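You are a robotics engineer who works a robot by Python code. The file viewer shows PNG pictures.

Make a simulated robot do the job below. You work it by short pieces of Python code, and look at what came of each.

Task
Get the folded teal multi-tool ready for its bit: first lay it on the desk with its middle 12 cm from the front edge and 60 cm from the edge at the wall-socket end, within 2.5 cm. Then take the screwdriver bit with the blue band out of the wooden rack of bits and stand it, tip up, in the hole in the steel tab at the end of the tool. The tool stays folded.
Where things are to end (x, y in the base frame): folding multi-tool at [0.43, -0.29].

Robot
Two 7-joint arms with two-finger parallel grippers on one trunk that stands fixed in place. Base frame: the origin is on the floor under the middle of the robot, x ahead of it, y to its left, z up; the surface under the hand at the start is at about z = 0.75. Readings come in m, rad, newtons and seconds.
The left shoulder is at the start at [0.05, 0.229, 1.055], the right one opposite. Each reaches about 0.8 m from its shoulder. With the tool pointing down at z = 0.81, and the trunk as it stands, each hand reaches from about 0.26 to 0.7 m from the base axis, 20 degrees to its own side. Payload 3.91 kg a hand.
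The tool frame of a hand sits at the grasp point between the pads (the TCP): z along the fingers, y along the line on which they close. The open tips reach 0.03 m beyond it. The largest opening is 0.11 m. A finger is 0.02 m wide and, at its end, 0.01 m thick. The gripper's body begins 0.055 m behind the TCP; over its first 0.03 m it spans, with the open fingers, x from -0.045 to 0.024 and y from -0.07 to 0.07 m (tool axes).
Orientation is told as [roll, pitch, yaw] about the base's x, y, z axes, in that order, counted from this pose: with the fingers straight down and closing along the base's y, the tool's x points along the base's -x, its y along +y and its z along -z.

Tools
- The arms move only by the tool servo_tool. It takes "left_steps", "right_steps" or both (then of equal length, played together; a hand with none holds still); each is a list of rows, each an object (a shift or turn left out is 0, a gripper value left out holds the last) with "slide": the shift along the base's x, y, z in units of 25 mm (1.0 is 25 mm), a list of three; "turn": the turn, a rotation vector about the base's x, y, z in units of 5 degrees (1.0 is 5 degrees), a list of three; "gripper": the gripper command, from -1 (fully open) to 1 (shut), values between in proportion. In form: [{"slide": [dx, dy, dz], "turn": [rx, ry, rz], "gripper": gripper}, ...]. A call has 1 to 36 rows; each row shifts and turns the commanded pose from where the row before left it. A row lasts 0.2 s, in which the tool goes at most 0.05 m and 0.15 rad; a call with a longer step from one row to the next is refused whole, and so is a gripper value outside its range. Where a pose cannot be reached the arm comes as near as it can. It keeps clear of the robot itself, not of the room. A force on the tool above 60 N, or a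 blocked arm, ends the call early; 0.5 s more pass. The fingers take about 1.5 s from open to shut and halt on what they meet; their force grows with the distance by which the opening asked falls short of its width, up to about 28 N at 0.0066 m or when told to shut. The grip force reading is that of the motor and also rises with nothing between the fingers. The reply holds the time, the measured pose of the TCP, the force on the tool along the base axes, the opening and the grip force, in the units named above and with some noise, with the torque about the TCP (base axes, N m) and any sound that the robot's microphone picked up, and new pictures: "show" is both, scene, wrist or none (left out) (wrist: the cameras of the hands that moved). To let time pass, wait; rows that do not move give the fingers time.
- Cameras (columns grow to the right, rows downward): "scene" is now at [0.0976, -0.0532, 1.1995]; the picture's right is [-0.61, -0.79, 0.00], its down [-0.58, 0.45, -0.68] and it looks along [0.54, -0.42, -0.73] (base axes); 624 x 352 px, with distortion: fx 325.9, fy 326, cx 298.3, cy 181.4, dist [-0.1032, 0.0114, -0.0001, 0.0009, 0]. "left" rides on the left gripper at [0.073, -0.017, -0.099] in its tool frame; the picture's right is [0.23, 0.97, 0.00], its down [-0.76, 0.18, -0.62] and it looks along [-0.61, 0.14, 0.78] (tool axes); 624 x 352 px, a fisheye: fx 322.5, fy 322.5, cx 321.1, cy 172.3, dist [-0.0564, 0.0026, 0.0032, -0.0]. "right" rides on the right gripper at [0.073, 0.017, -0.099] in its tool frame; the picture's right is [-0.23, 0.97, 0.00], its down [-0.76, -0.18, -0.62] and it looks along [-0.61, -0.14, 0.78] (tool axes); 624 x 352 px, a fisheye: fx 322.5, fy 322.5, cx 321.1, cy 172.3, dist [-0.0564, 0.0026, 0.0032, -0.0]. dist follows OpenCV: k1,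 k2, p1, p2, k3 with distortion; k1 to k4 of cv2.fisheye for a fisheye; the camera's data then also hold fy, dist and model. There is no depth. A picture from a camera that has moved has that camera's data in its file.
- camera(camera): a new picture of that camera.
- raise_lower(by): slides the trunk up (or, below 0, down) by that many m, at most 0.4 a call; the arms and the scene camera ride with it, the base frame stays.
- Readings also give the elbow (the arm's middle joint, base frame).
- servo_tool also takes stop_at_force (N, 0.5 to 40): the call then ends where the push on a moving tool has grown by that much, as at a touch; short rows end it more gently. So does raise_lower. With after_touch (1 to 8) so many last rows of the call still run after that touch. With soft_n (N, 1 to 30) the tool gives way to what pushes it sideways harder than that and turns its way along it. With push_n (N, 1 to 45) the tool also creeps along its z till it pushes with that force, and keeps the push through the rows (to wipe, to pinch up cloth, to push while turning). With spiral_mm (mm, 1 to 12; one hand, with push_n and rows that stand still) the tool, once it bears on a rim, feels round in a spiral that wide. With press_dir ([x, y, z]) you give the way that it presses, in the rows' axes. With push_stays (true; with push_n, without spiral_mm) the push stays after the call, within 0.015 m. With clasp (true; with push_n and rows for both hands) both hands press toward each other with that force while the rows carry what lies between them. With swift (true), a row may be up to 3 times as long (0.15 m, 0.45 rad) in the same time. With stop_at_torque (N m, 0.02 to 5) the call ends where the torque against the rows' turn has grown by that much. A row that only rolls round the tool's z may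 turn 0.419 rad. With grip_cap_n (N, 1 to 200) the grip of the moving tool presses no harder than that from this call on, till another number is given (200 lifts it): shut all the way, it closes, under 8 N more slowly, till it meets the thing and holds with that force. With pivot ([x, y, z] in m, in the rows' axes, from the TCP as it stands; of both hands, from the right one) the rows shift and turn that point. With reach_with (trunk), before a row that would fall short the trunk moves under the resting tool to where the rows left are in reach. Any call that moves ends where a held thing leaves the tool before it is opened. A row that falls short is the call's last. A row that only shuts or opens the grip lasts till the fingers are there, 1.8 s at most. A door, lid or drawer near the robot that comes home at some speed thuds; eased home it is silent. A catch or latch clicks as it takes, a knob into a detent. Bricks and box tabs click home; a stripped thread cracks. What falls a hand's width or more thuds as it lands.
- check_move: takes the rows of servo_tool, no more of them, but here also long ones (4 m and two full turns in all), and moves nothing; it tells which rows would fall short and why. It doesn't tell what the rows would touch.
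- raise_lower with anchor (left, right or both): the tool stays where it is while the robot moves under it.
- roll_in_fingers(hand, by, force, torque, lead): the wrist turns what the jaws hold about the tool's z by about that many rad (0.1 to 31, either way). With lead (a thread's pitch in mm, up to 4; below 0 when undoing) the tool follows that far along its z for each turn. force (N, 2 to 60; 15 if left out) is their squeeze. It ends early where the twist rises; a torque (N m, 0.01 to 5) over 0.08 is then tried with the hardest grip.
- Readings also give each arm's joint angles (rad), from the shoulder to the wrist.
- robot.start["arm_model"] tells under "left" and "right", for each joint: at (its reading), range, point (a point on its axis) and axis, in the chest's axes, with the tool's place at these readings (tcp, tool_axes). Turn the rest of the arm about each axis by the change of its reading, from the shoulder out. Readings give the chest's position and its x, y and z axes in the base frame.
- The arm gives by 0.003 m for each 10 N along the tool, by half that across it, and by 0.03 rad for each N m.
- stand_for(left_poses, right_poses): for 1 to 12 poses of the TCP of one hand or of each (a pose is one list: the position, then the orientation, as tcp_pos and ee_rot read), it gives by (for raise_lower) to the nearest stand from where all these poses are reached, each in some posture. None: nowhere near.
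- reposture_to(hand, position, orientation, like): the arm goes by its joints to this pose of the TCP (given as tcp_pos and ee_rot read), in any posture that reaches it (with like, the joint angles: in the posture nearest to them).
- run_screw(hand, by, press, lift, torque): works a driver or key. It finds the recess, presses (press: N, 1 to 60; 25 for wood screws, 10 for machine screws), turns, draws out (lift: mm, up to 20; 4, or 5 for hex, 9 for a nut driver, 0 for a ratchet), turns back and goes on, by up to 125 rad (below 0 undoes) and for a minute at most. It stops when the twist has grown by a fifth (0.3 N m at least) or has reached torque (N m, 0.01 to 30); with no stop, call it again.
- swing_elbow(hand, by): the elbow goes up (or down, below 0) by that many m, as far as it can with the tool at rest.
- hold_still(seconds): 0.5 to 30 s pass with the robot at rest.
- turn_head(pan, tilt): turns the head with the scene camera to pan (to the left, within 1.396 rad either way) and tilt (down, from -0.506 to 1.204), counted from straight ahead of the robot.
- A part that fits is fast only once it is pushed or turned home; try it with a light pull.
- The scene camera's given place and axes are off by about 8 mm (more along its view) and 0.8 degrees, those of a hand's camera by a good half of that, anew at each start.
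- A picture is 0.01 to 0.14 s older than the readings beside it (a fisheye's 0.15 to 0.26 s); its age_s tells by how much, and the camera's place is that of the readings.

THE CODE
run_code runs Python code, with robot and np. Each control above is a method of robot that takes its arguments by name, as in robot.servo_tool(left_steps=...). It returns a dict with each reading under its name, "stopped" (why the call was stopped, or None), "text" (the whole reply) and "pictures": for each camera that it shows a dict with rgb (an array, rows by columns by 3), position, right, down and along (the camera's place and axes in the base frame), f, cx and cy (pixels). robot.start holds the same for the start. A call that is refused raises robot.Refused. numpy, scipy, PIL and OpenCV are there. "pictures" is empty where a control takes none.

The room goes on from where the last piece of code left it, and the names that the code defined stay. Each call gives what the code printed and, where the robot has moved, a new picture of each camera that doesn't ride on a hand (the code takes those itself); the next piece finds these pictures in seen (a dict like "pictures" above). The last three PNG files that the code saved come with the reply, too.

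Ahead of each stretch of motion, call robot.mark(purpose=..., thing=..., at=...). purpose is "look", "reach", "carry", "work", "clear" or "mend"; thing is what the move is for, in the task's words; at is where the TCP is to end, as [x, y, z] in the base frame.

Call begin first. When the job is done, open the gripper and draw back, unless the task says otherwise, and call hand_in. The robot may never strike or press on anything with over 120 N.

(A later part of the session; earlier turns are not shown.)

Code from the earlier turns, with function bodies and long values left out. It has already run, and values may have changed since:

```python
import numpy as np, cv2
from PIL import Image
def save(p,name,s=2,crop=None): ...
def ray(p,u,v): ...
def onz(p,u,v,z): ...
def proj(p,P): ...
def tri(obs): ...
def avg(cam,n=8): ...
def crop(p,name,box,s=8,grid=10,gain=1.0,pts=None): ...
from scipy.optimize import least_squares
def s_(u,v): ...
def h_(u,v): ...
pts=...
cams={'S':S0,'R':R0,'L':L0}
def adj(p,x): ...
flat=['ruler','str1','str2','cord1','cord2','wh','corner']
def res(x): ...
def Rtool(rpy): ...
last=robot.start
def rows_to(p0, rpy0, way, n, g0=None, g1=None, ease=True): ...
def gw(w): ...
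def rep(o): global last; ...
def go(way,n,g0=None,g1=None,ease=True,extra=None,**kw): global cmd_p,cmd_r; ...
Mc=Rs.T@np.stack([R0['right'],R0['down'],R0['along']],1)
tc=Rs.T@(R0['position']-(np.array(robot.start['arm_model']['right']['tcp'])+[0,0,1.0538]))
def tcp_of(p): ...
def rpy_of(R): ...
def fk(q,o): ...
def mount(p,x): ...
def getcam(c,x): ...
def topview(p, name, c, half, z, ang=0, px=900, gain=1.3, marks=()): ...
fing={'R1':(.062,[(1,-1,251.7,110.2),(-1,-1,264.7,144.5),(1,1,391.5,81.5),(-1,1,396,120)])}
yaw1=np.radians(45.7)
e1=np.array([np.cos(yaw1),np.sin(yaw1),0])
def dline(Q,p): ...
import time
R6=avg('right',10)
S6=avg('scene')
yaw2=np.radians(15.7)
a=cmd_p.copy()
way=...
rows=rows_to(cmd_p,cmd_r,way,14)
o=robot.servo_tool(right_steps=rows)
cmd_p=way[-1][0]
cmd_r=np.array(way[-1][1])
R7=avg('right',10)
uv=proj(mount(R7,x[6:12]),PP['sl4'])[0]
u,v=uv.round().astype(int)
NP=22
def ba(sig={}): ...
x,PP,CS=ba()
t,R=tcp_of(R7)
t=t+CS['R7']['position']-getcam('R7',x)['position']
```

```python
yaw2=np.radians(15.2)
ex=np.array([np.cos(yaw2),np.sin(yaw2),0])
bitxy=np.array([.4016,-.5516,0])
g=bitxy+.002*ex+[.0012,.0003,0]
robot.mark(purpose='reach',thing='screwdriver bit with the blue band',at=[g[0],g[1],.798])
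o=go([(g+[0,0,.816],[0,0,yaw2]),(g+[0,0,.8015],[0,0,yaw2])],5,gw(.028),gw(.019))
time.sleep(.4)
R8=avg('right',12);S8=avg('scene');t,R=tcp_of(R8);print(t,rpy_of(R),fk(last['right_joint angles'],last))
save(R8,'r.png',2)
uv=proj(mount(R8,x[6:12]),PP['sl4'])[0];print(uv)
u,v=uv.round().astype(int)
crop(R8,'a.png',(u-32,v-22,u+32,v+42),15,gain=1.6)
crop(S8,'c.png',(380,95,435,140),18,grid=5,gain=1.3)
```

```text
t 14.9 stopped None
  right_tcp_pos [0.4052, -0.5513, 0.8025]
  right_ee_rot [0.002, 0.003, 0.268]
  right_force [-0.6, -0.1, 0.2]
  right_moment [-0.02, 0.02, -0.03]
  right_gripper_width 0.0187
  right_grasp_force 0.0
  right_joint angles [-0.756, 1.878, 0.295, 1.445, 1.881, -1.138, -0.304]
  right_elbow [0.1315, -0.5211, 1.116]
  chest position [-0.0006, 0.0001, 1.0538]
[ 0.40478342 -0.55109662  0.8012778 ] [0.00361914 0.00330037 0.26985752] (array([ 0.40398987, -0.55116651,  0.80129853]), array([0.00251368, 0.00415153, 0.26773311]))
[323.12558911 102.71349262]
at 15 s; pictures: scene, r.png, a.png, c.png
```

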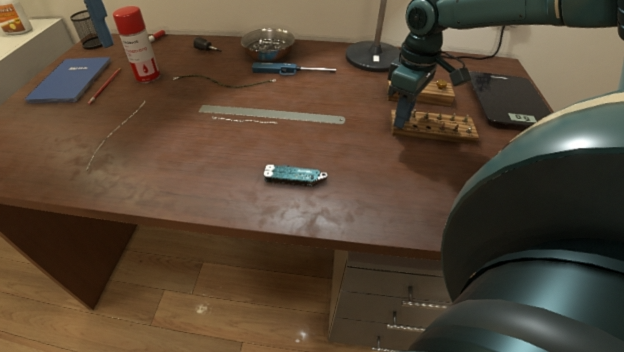

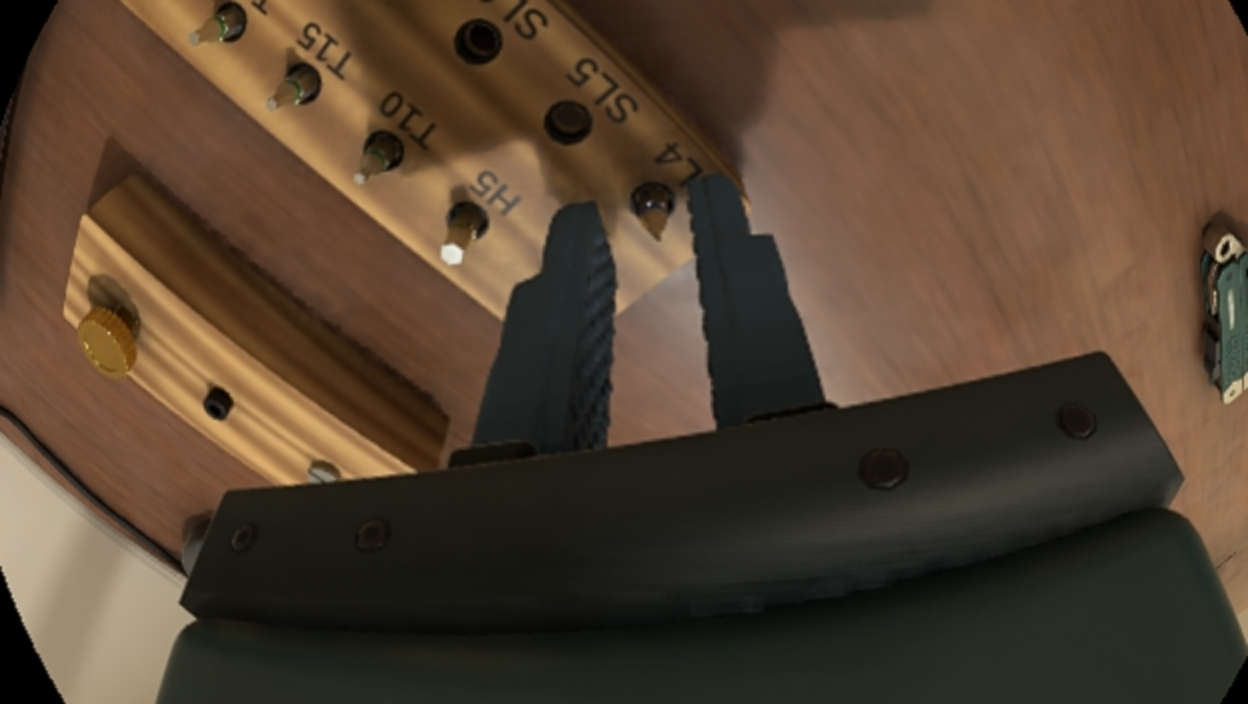

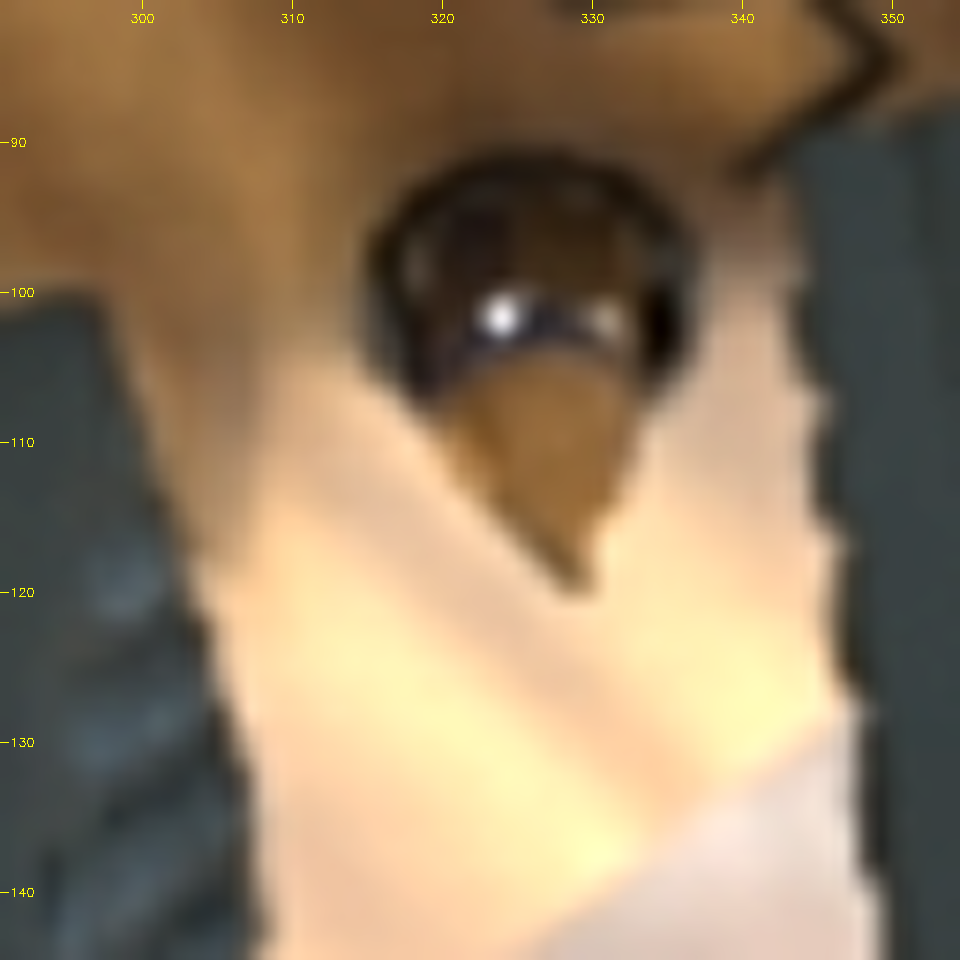

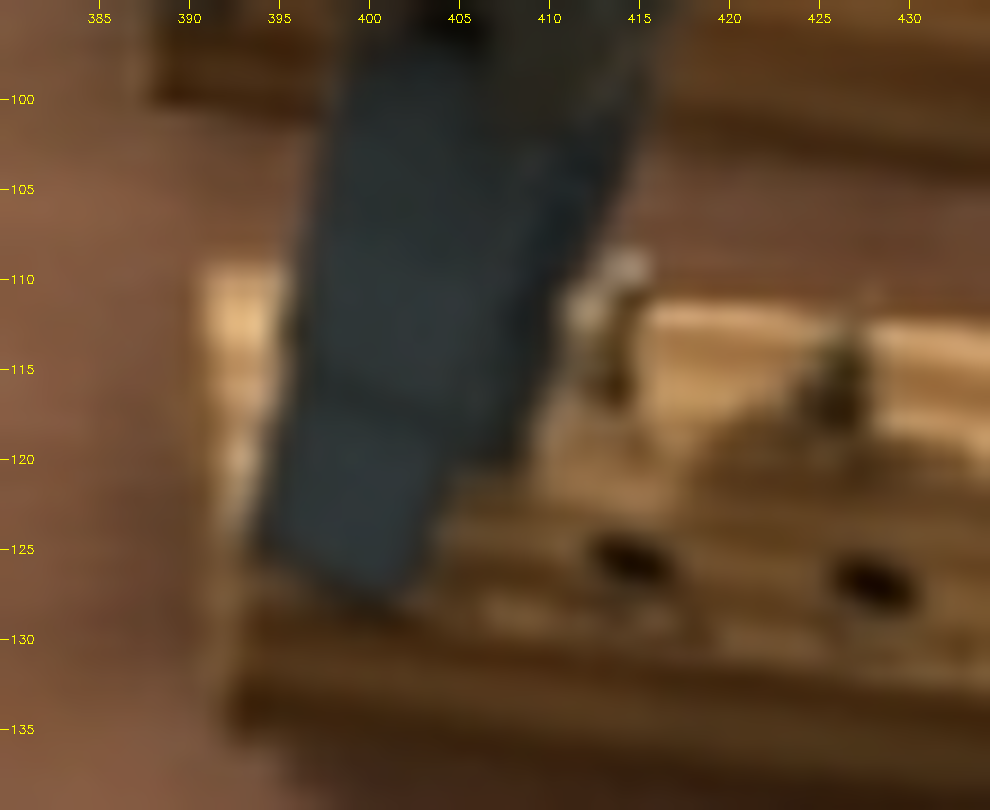

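```python
crop(R8,'a.png',(165,0,310,140),7,gain=1.5)
def darkc(p,uv,r=16,thr=.5):
    g=p['rgbf'].mean(2);u,v=[int(round(a)) for a in uv]
    y0=max(v-r,0);sub=g[y0:v+r+1,u-r:u+r+1]
    from skimage import measure
    return sub
def ellc(p,uv,r0,r1,angs=None):
    # outer edge of a dark disc by radial gradient
    from scipy.ndimage import map_coordinates
    g=np.log(p['rgbf'][...,0]+8);c=np.array(uv,float)
    for it in range(3):
        E=[]
        for a in (np.radians(np.arange(0,360,8)) if angs is None else np.radians(angs)):
            rr=np.arange(r0,r1,.1);d=np.array([np.cos(a),np.sin(a)])
            pr=map_coordinates(p['rgbf'][...,0],[c[1]+rr*d[1],c[0]+rr*d[0]],order=1)
            gr=np.convolve(np.gradient(pr),np.ones(9),'same');E.append(c+rr[np.argmax(gr)]*d)
        E=np.array(E,np.float32);el=cv2.fitEllipse(E);c=np.array(el[0])
    return el
for p,uv in ((R7,(294.7,49.4)),(R7,(257,14.2)),(R8,(284,61)),(R8,(239,21))): print(ellc(p,uv,7,14.5))
```

```text
((294.8037414550781, 49.446800231933594), (18.474992752075195, 20.609092712402344), 91.76842498779297)
((257.035400390625, 14.25933837890625), (19.40325927734375, 20.810739517211914), 80.09392547607422)
((283.6578674316406, 60.87031936645508), (22.35881233215332, 24.075529098510742), 94.04289245605469)
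((238.66004943847656, 20.418743133544922), (22.892723083496094, 24.154630661010742), 76.94518280029297)
at 15 s; pictures: a.png
```

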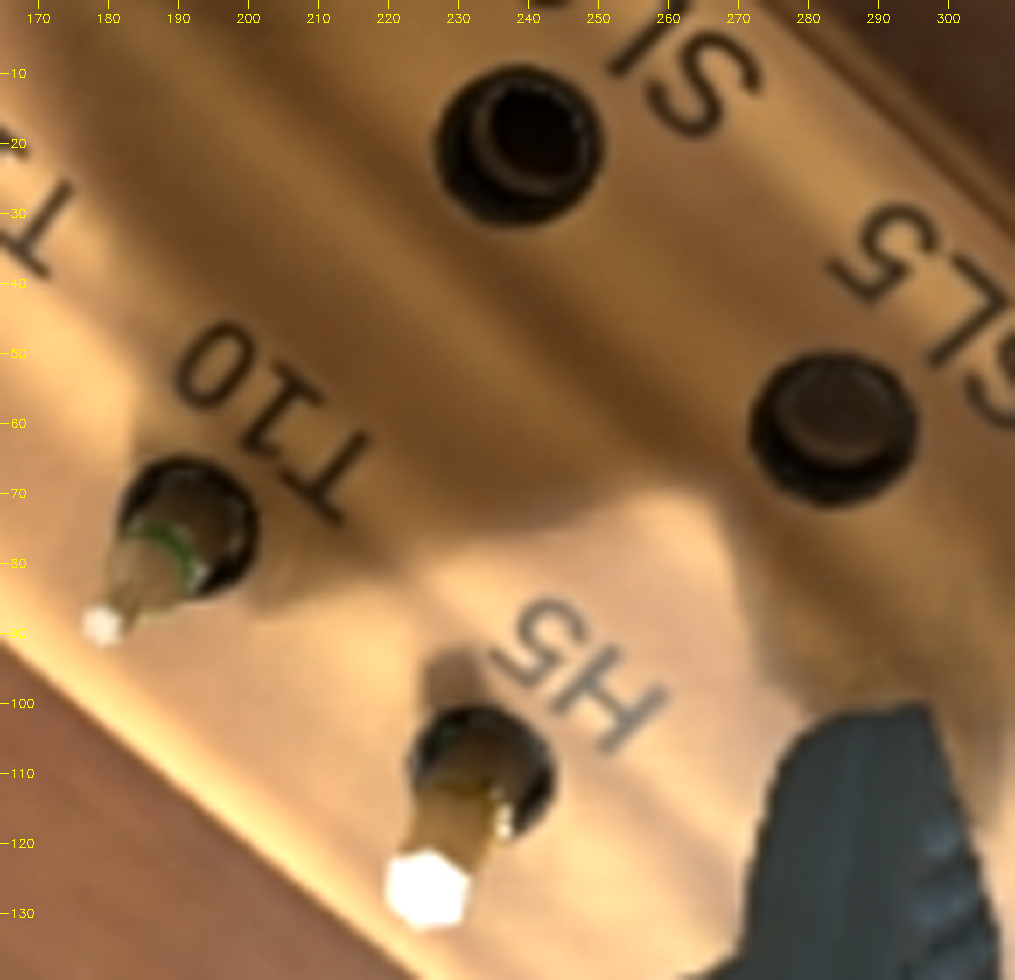

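```python
cams['R8']=R8
pts['e1']['R7']=(294.8,49.45);pts['e2']['R7']=(257.03,14.26)
pts['e1']['R8']=(283.66,60.87);pts['e2']['R8']=(238.66,20.42)
pts['sl4']['R8']=(325.8,100.3);pts['h5']['R8']=(233.4,110.3);pts['t10']['R8']=(191.3,75);pts['h5t']['R8']=(225.5,126.7)
pts['t10t']={'R7':(204.2,70.7),'R8':(179.2,88.8)}
pts['knob']['R8']=h_(104,345)
x,PP,CS=ba(sig={'e1':.3,'e2':.3,'knob':1.5})
for n in ('hole','holeN','screw','e1','e2','sl4','sl4t','h5','h5t','t10','t10t','h3'): print(n,PP[n].round(4))
t,R=tcp_of(R8);t=t+CS['R8']['position']-getcam('R8',x)['position']
print(t,R.T@(PP['sl4']-t),R.T@(PP['sl4t']-t))
for n,uv in (('left tip',(297.3,100)),('right tip',(343,89.6))):
    o_,d=ray(CS['R8'],*uv);o_=R.T@(o_-t);d=R.T@d;print(n,o_+d*(.0295-o_[2])/d[2])
o_,d=ray(CS['R8'],325.9,108.6);o_=R.T@(o_-t);d=R.T@d
for z in(.024,.026,.028):print('band top',o_+d*(z-o_[2])/d[2])
```

```text
31.68464798443491 [[ 0.0048 -0.0037 -0.0158  0.0079  0.0085  0.0137]
 [-0.0041 -0.0024 -0.0001  0.0033 -0.0076 -0.0012]
 [ 0.0033  0.0069 -0.01    0.0075  0.0006  0.0001]] table [ 7.46e-01  1.10e-03 -1.00e-04 -5.00e-04] sd [0.0007 0.0005 0.0015 0.0026 0.0026 0.002 ] 0.0021428920893803586
{'R': [0.0003, 0.0003, 0.0], 'R1': [-0.0007, -0.0004, 0.0001], 'R2': [0.0, 0.0004, 0.0001], 'R7': [0.0011, -0.0001, -0.0019], 'R6': [-0.0001, 0.0002, -0.0], 'R8': [-0.0005, -0.0012, 0.0027]}
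hole [ 0.4824 -0.3938  0.7601]
holeN [ 0.3949 -0.3339  0.7601]
screw [ 0.4933 -0.3861  0.7626]
e1 [ 0.3822 -0.5714  0.7653]
e2 [ 0.3623 -0.5914  0.7653]
sl4 [ 0.402  -0.5516  0.7653]
sl4t [ 0.4031 -0.5512  0.7804]
h5 [ 0.408  -0.5972  0.7653]
h5t [ 0.4086 -0.5974  0.7804]
t10 [ 0.388  -0.6172  0.7653]
t10t [ 0.3889 -0.618   0.7794]
h3 [ 0.3029 -0.6515  0.7653]
[ 0.40425912 -0.55231739  0.80401823] [0.00190018 0.0011696  0.03870251] [0.00077271 0.00130367 0.02366835]
left tip [ 0.00962361 -0.01019346  0.0295    ]
right tip [0.01007374 0.01053087 0.0295    ]
band top [0.00527598 0.00175205 0.024     ]
band top [0.00424621 0.00154303 0.026     ]
band top [0.00321645 0.00133402 0.028     ]
at 15 s; pictures: none, as the robot has not moved
```

```python
ey=np.array([-np.sin(yaw2),np.cos(yaw2),0])
robot.mark(purpose='reach',thing='screwdriver bit with the blue band',at=[.4045,-.550,.796])
rows=[{'slide':((.0012*ey+[0,0,-.0015])/.025).tolist()}]+[{'slide':[0,0,-.0008/.025]} for i in range(12)]
o=robot.servo_tool(right_steps=rows,stop_at_force=2.0);rep(o);print(o['text'][-400:])
time.sleep(.4)
R9=avg('right',8);t,R=tcp_of(R9);print(t,rpy_of(R),fk(last['right_joint angles'],last))
crop(R9,'a.png',(291,80,355,144),15,gain=1.6)
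```

```text
t 17.1 stopped stopped in row 8 (right hand): the force on the tool changed by as much as was asked; the commanded pose now lies on the row's line, as far along as the tool got
  right_tcp_pos [0.4057, -0.5501, 0.7966]
  right_ee_rot [0.001, 0.001, 0.268]
  right_force [-1.3, 0.3, 0.0]
  right_moment [0.0, 0.02, -0.01]
  right_gripper_width 0.0187
  right_grasp_force 0.0
  right_joint angles [-0.773, 1.881, 0.298, 1.445, 1.883, -1.122, -0.302]
  right_elbow [0.1339, -0.524, 1.1124]
  chest position [-0.0007, 0.0001, 1.0538]
n about the tool's z of: [3.665, -2.618]
trunk travel left (down, up): [-0.275, 0.228]
chest position: [-0.0007, 0.0001, 1.0538]
chest axes: [[1.0, 0.0, 0.0001], [0.0, 1.0, -0.0001], [-0.0001, 0.0001, 1.0]]
head pan, tilt: [-0.661, 0.826]
stopped in row 8 (right hand): the force on the tool changed by as much as was asked; the commanded pose now lies on the row's line, as far along as the tool got
[ 0.40444111 -0.548546    0.79681935] [0.00290427 0.00289225 0.26996678] (array([ 0.40426881, -0.55037656,  0.79689953]), array([0.00156886, 0.00222425, 0.26758736]))
at 17 s; pictures: scene, a.png
```

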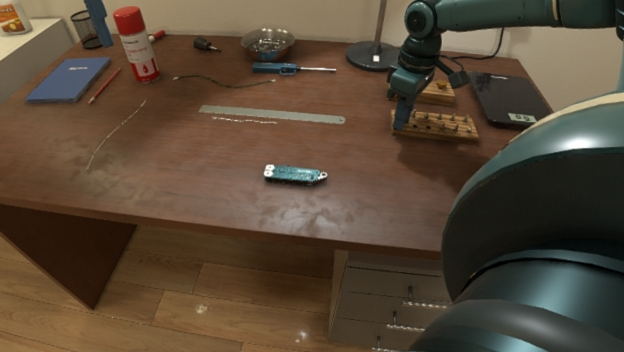

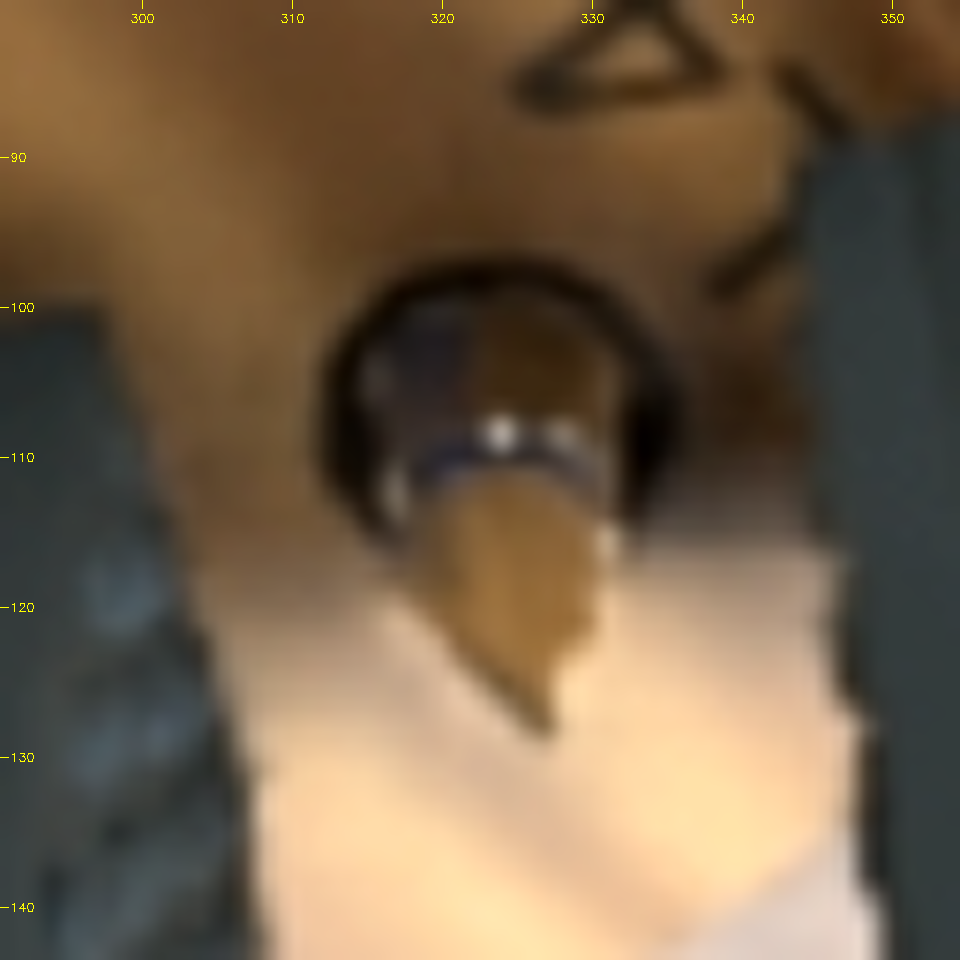

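```python
print(o['text'])
def intool(uv,z,p=None):
    p=p or R9;t,R=tcp_of(p);o_,d=ray(mount(p,x[6:12]),*uv);o_=R.T@(o_-t);d=R.T@d;return o_+d*(z-o_[2])/d[2]
print('hole',intool((323.9,108),.030),'tip',intool((323.9,125),.015))
o=robot.servo_tool(right_steps=[{'slide':[0,0,.0005/.025],'gripper':gw(.012)},{'gripper':1}]);rep(o)
time.sleep(.5)
R10=avg('right',12);t,R=tcp_of(R10);print(t,rpy_of(R),fk(last['right_joint angles'],last))
crop(R10,'a.png',(291,80,355,144),15,gain=2.0)
```

```text
time: 17.1
left_tcp_pos: [0.4796, -0.0301, 1.0742]
left_ee_rot: [-0.001, 0.001, 0.001]
left_force: [-0.3, 1.0, 0.1]
left_moment: [-0.02, 0.0, -0.01]
left_gripper_width: 0.1098
left_grasp_force: 0.1
left_joint angles: [1.881, 0.014, -1.325, 1.079, -1.4, 1.932, -2.005]
left_elbow: [0.3456, 0.2119, 1.1561]
right_tcp_pos: [0.4057, -0.5501, 0.7966]
right_ee_rot: [0.001, 0.001, 0.268]
right_force: [-1.3, 0.3, 0.0]
right_moment: [0.0, 0.02, -0.01]
right_gripper_width: 0.0187
right_grasp_force: 0.0
right_joint angles: [-0.773, 1.881, 0.298, 1.445, 1.883, -1.122, -0.302]
right_elbow: [0.1339, -0.524, 1.1124]
right joints allow a turn about the tool's z of: [3.665, -2.618]
trunk travel left (down, up): [-0.275, 0.228]
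chest position: [-0.0007, 0.0001, 1.0538]
chest axes: [[1.0, 0.0, 0.0001], [0.0, 1.0, -0.0001], [-0.0001, 0.0001, 1.0]]
head pan, tilt: [-0.661, 0.826]
stopped in row 8 (right hand): the force on the tool changed by as much as was asked; the commanded pose now lies on the row's line, as far along as the tool got
hole [0.00267685 0.00032607 0.03      ] tip [0.00260665 0.00022244 0.015     ]
t 18.1 stopped None
  right_tcp_pos [0.4053, -0.5498, 0.7998]
  right_ee_rot [0.002, 0.001, 0.268]
  right_force [-1.6, -0.6, -0.1]
  right_moment [0.01, 0.04, 0.01]
  right_gripper_width 0.0055
  right_grasp_force 28.0
  right_joint angles [-0.77, 1.881, 0.297, 1.445, 1.883, -1.124, -0.302]
  right_elbow [0.1334, -0.5218, 1.1134]
  chest position [-0.0007, 0.0001, 1.0538]
[ 0.40439749 -0.5508721   0.79877982] [0.00278603 0.00346522 0.26728   ] (array([ 0.40434407, -0.55049569,  0.79769603]), array([0.00141714, 0.00221507, 0.26736996]))
at 18 s; pictures: scene, a.png
```

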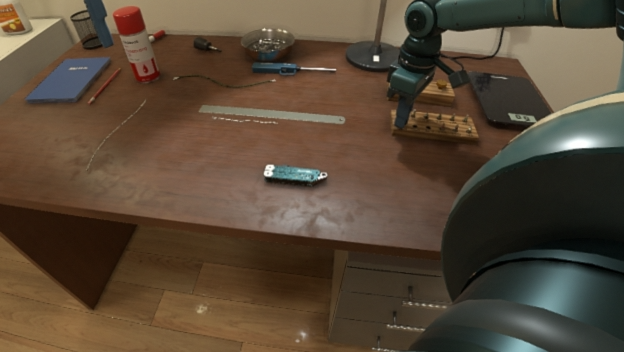

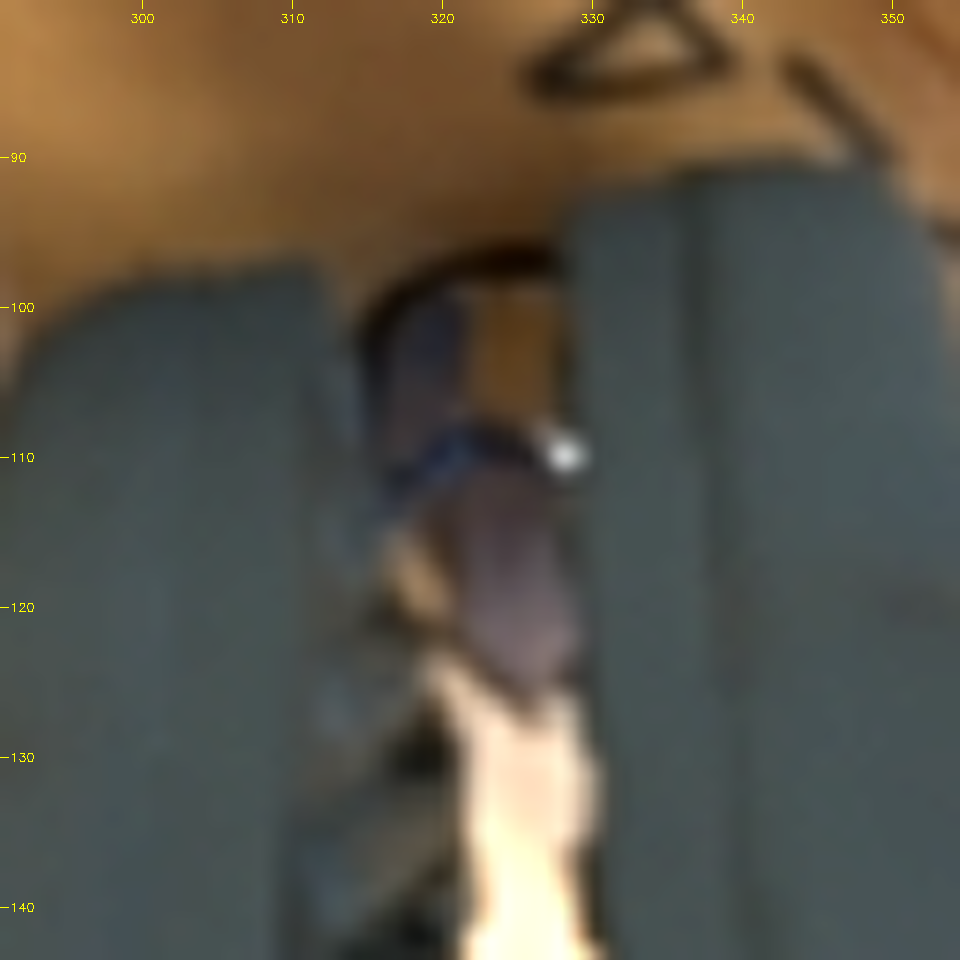

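```python
cmd_p=fk(last['right_joint angles'],last)[0]+np.array([.0006,.0003,0]);cmd_r=np.array([0,0,yaw2])
robot.mark(purpose='carry',thing='screwdriver bit with the blue band',at=[.397,-.333,.795])
o=go([(cmd_p+[0,0,.026],[0,0,yaw2])],6)
time.sleep(.4)
R11=avg('right',12);t,R=tcp_of(R11);print(t,rpy_of(R),fk(last['right_joint angles'],last))
save(R11,'r.png',2)
crop(R11,'a.png',(291,70,355,134),15,gain=2.0)
S11=avg('scene');crop(S11,'c.png',(380,90,435,140),18,grid=5,gain=1.3)
```

```text
t 19.6 stopped None
  right_tcp_pos [0.4046, -0.5497, 0.8256]
  right_ee_rot [0.001, 0.001, 0.268]
  right_force [-0.4, 0.4, 0.5]
  right_moment [0.03, -0.02, -0.03]
  right_gripper_width 0.0055
  right_grasp_force 27.6
  right_joint angles [-0.665, 1.861, 0.281, 1.468, 1.859, -1.206, -0.29]
  right_elbow [0.1239, -0.5238, 1.1175]
  chest position [-0.0007, 0.0001, 1.0538]
[ 0.40558066 -0.54909778  0.8248757 ] [0.00369517 0.0033118  0.26974817] (array([ 0.40363505, -0.54896019,  0.82359473]), array([0.00245493, 0.00140468, 0.26848767]))
at 20 s; pictures: scene, r.png, a.png, c.png
```

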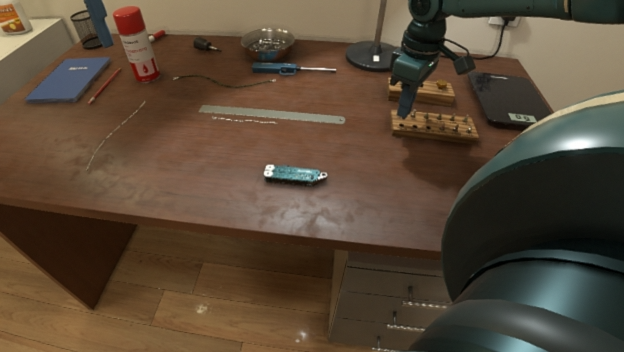

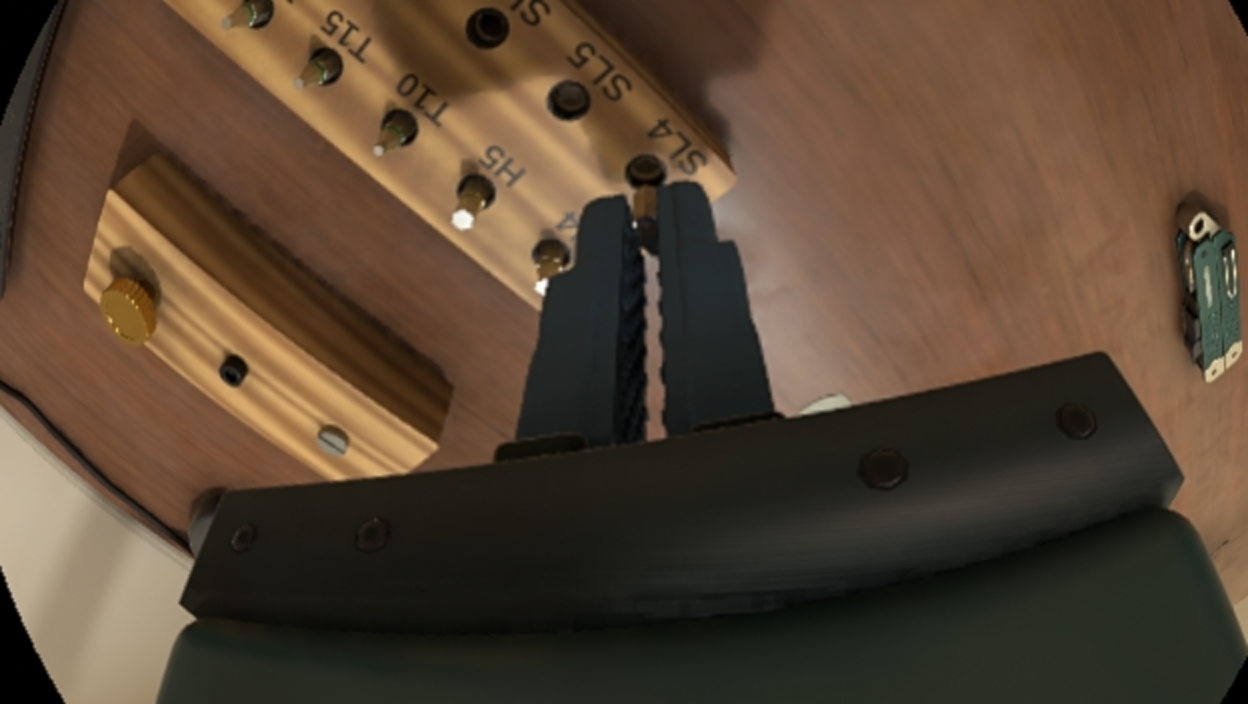

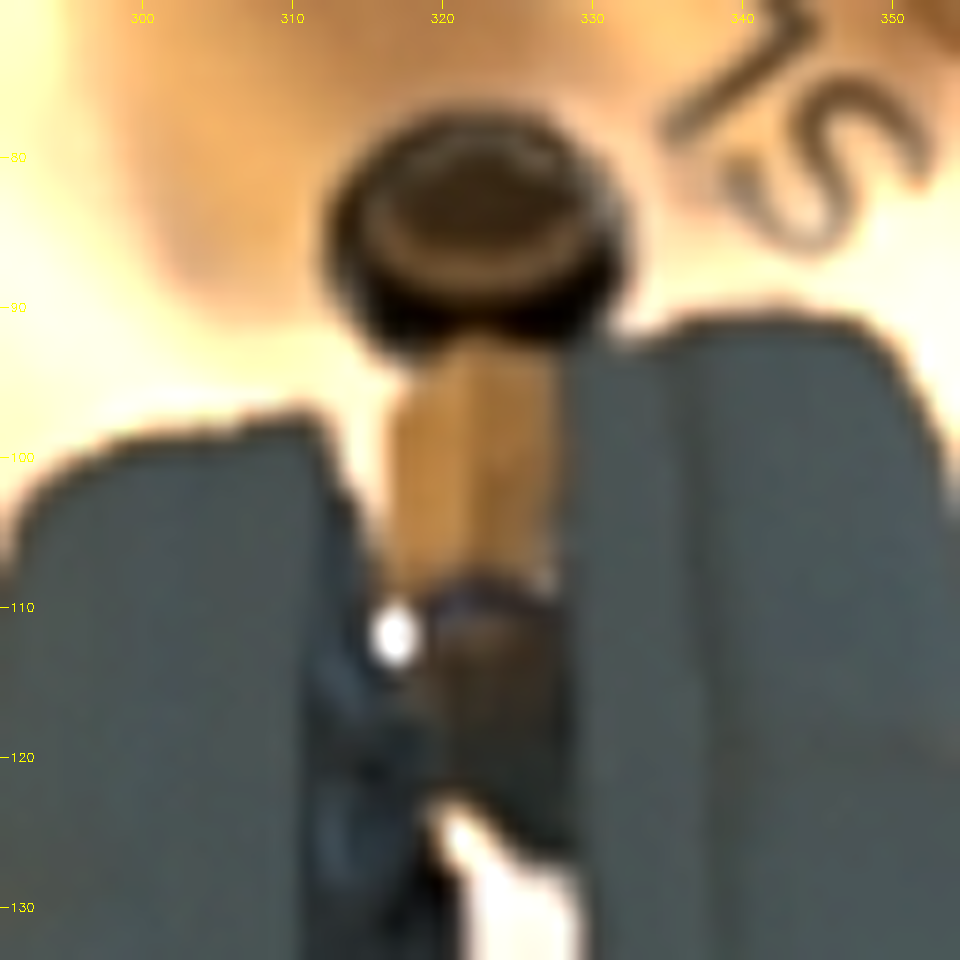

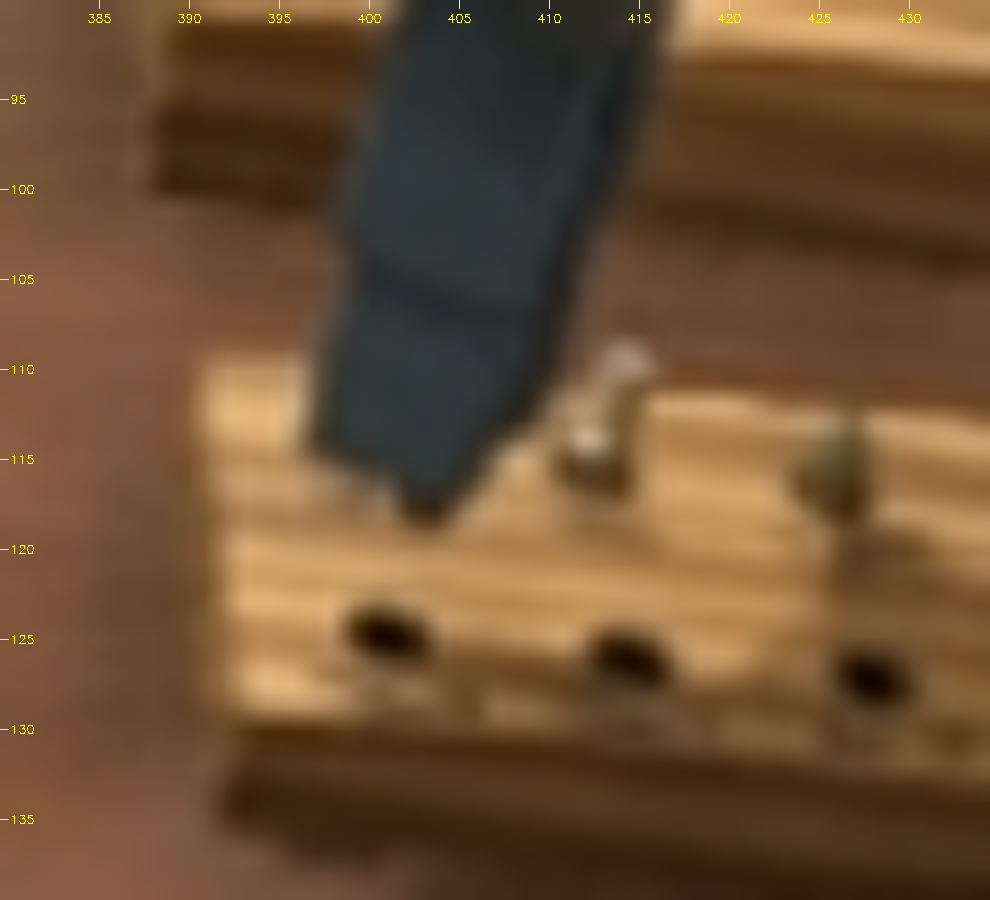

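```python
def inx(uv,xx,p):
    t,R=tcp_of(p);o_,d=ray(mount(p,x[6:12]),*uv);o_=R.T@(o_-t);d=R.T@d;return o_+d*(xx-o_[0])/d[0]
print('front corner bottom',inx((322,91.7),.0063,R11),'top',inx((322,107.3),.0063,R11))
t6,r6=fk([-0.993,2.29,0.497,1.911,1.778,-0.888,-0.019],last);print(t6,r6)
ht=intool((289.3,47.6),t6[2]-.7612,R6);H=t6+Rtool(r6)@ht;print('hole',ht,H)
yaw3=np.radians(15.7)
bit_t=np.array([.0027,0,.040])
T=H+[0,0,.006]-Rtool([.002,.001,yaw3])@bit_t;print(T)
robot.mark(purpose='carry',thing='screwdriver bit with the blue band',at=[T[0],T[1],.795])
a=cmd_p.copy()
o=go([(a+.25*(T-a)*[1,1,0]+[0,0,.008],[0,0,yaw3]),(a+.93*(T-a)*[1,1,0]+[0,0,-.002],[0,0,yaw3]),(T,[0,0,yaw3])],13)
time.sleep(.4)
R12=avg('right',12);t,R=tcp_of(R12);print(t,rpy_of(R),fk(last['right_joint angles'],last));q12=last
save(R12,'r.png',2)
crop(R12,'a.png',(291,66,355,130),15,gain=1.3)
S12=avg('scene');crop(S12,'c.png',(295,145,350,195),18,grid=5,gain=1.3)
```

```text
front corner bottom [0.0063     0.00029499 0.04014591] top [0.0063     0.00028335 0.02393442]
[ 0.41716489 -0.30338996  0.7788195 ] [ 0.00092336 -0.00182076  0.79947091]
hole [ 0.03748476 -0.00503594  0.0176195 ] [ 0.39465623 -0.33374215  0.76112714]
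[ 0.39731565 -0.33307772  0.80712434]
t 22.7 stopped None
  right_tcp_pos [0.3948, -0.3318, 0.807]
  right_ee_rot [0.0, 0.001, 0.275]
  right_force [0.0, -1.8, 0.0]
  right_moment [-0.02, 0.01, -0.03]
  right_gripper_width 0.0055
  right_grasp_force 28.0
  right_joint angles [-0.82, 2.175, 0.398, 1.99, 1.78, -0.96, 0.438]
  right_elbow [0.1963, -0.4808, 1.1634]
  chest position [-0.0008, 0.0001, 1.0538]
[ 0.39561934 -0.3313515   0.80599123] [0.00176052 0.00216683 0.27647729] (array([ 0.39489836, -0.331881  ,  0.80575811]), array([0.00100223, 0.00192127, 0.27502925]))
at 23 s; pictures: scene, r.png, a.png, c.png
```

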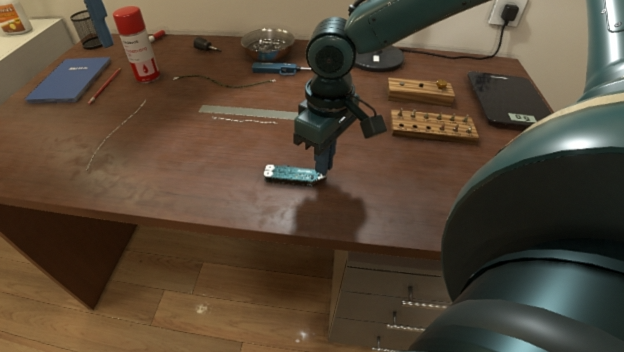

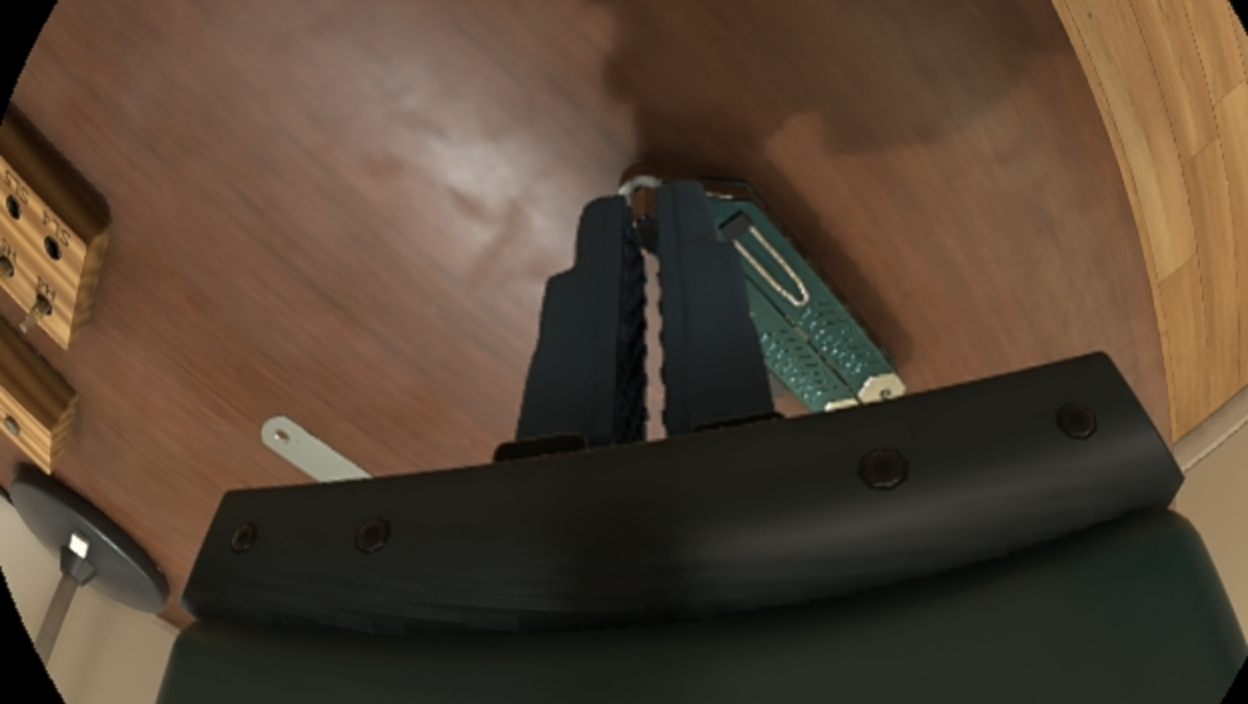

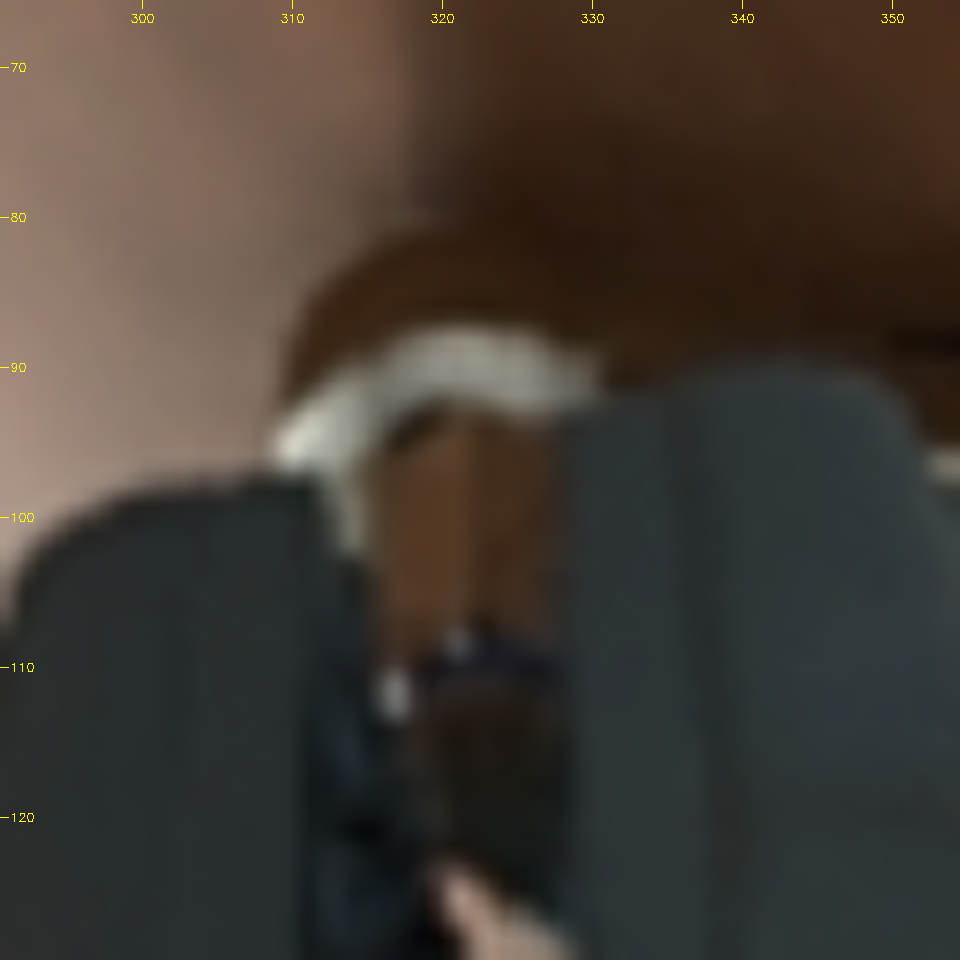

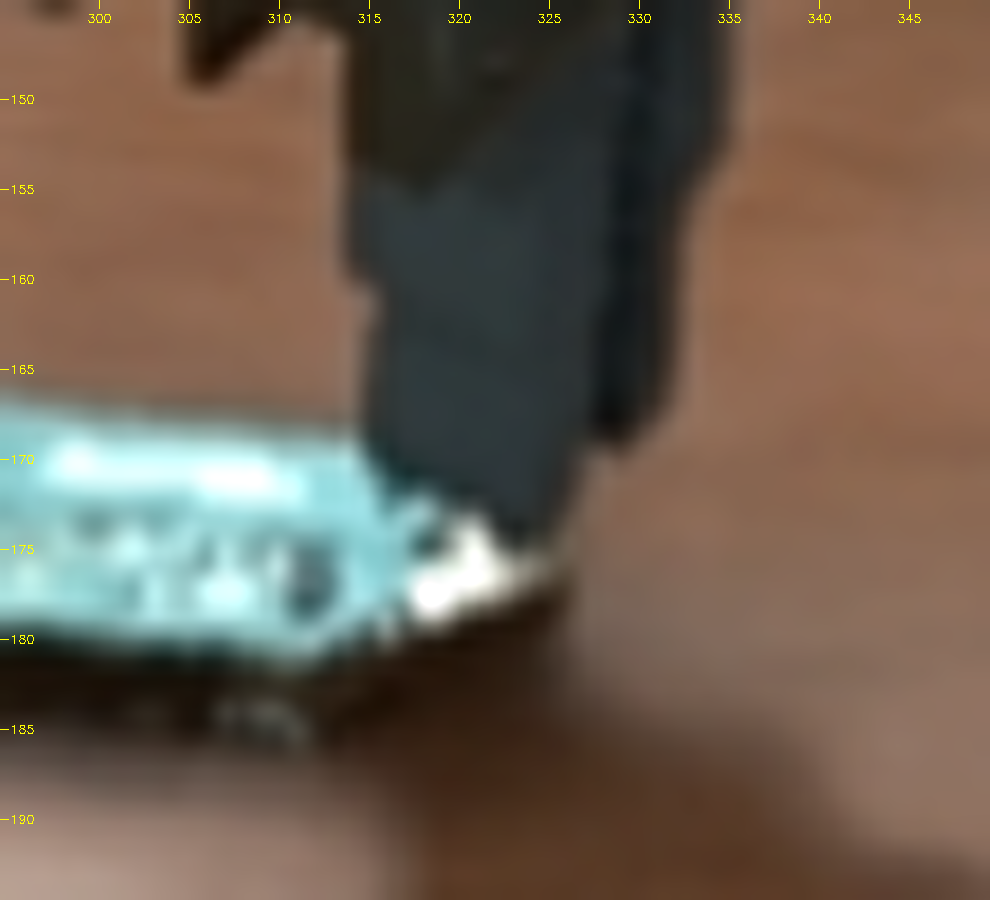

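```python
def posecam(tp,rp):
    R=Rtool(rp);A=R@Mc;p=dict(R12);p.update(position=tp+R@tc,right=A[:,0],down=A[:,1],along=A[:,2]);return mount(p,x[6:12])
def withim(c,p): c=dict(c);c['rgb']=p['rgb'];c['rgbf']=p['rgbf'];return c
t12,r12=fk(q12['right_joint angles'],q12)
C6=withim(posecam(t6,r6),R6);C12=withim(posecam(t12,r12),R12)
print('hole in hand by FK',Rtool(r12).T@(H-t12))
print('front corner seen',intool((320.7,92.0),t12[2]-H[2],R12))
a_=topview(C6,None,H[:2],.011,H[2],yaw3,px=600,gain=1.1);b_=topview(C12,None,H[:2],.011,H[2],yaw3,px=600,gain=1.6)
g6=cv2.cvtColor(a_,cv2.COLOR_RGB2GRAY);cn_,_=cv2.findContours((g6>125).astype(np.uint8),cv2.RETR_LIST,cv2.CHAIN_APPROX_NONE)
cn_=[c for c in cn_ if len(c)>200]
cv2.drawContours(b_,cn_,-1,(255,0,255),1);Image.fromarray(np.hstack([a_,b_])).save('a.png')
a_=topview(C6,None,H[:2]+.03*e1[:2],.04,H[2]+.003,yaw1,px=700,gain=1.5);b_=topview(C12,None,H[:2]+.03*e1[:2],.04,H[2]+.003,yaw1,px=700,gain=1.5)
Image.fromarray(np.hstack([a_,b_])).save('b.png')
```

```text
hole in hand by FK [ 0.00065272 -0.00177017  0.04463056]
front corner seen [ 0.00427253 -0.00082949  0.04463097]
at 23 s; pictures: a.png, b.png
```

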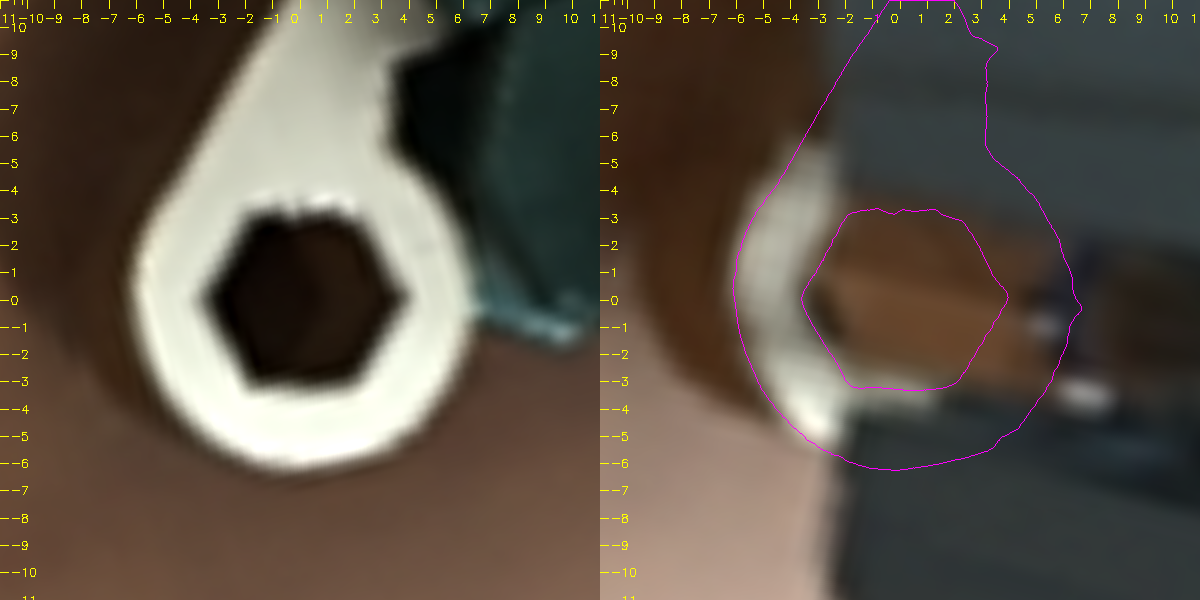

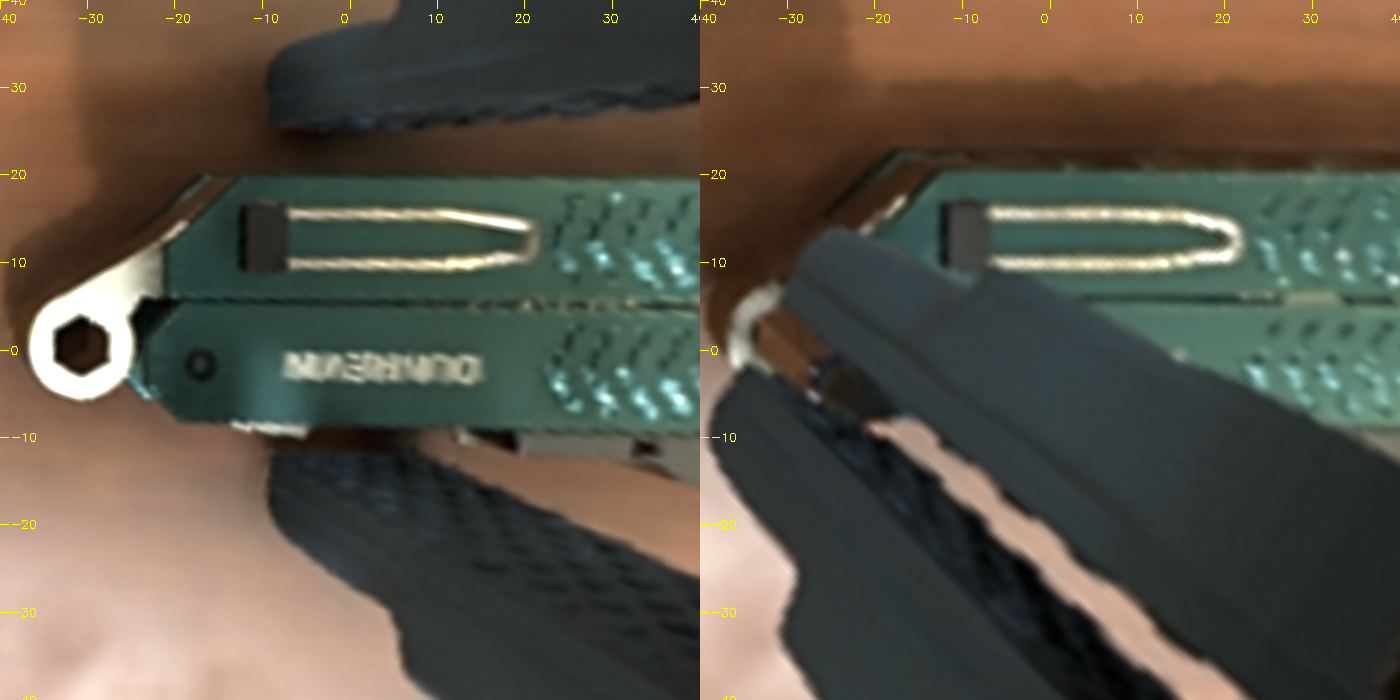

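```python
ex=np.array([np.cos(yaw3),np.sin(yaw3),0]);ey=np.array([-np.sin(yaw3),np.cos(yaw3),0])
def look(name='a.png'):
    time.sleep(.4);p=avg('right',14);tp,rp=fk(last['right_joint angles'],last);print('fk',tp.round(4),rp.round(4))
    C=withim(posecam(tp,rp),p);print('hole in hand by FK',(Rtool(rp).T@(H-tp)).round(4))
    b_=topview(C,None,H[:2],.011,H[2],yaw3,px=750,gain=1.6)
    a_=topview(C6,None,H[:2],.011,H[2],yaw3,px=750,gain=1.1);g6=cv2.cvtColor(a_,cv2.COLOR_RGB2GRAY)
    cn_=[c for c in cv2.findContours((g6>125).astype(np.uint8),cv2.RETR_LIST,cv2.CHAIN_APPROX_NONE)[0] if len(c)>200]
    cv2.drawContours(b_,cn_,-1,(255,0,255),1);Image.fromarray(b_).save('b.png')
    crop(p,name,(300,76,344,124),20,grid=5,gain=1.6);return p,tp,rp,C
o=go([(cmd_p+.002*ex-.0016*ey+[0,0,-.003],[0,0,yaw3])],3)
R13,t13,r13,C13=look()
```

```text
t 23.5 stopped None
  right_tcp_pos [0.3994, -0.3321, 0.8045]
  right_ee_rot [0.0, 0.003, 0.275]
  right_force [-0.4, 0.6, 0.0]
  right_moment [0.0, -0.05, -0.04]
  right_gripper_width 0.0055
  right_grasp_force 27.8
  right_joint angles [-0.836, 2.182, 0.405, 1.974, 1.784, -0.955, 0.429]
  right_elbow [0.199, -0.4754, 1.1668]
  chest position [-0.0006, 0.0001, 1.0538]
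fk [ 0.3985 -0.3328  0.8033] [0.0003 0.0025 0.2768]
hole in hand by FK [0.0039 0.0001 0.0422]
at 24 s; pictures: scene, b.png, a.png
```

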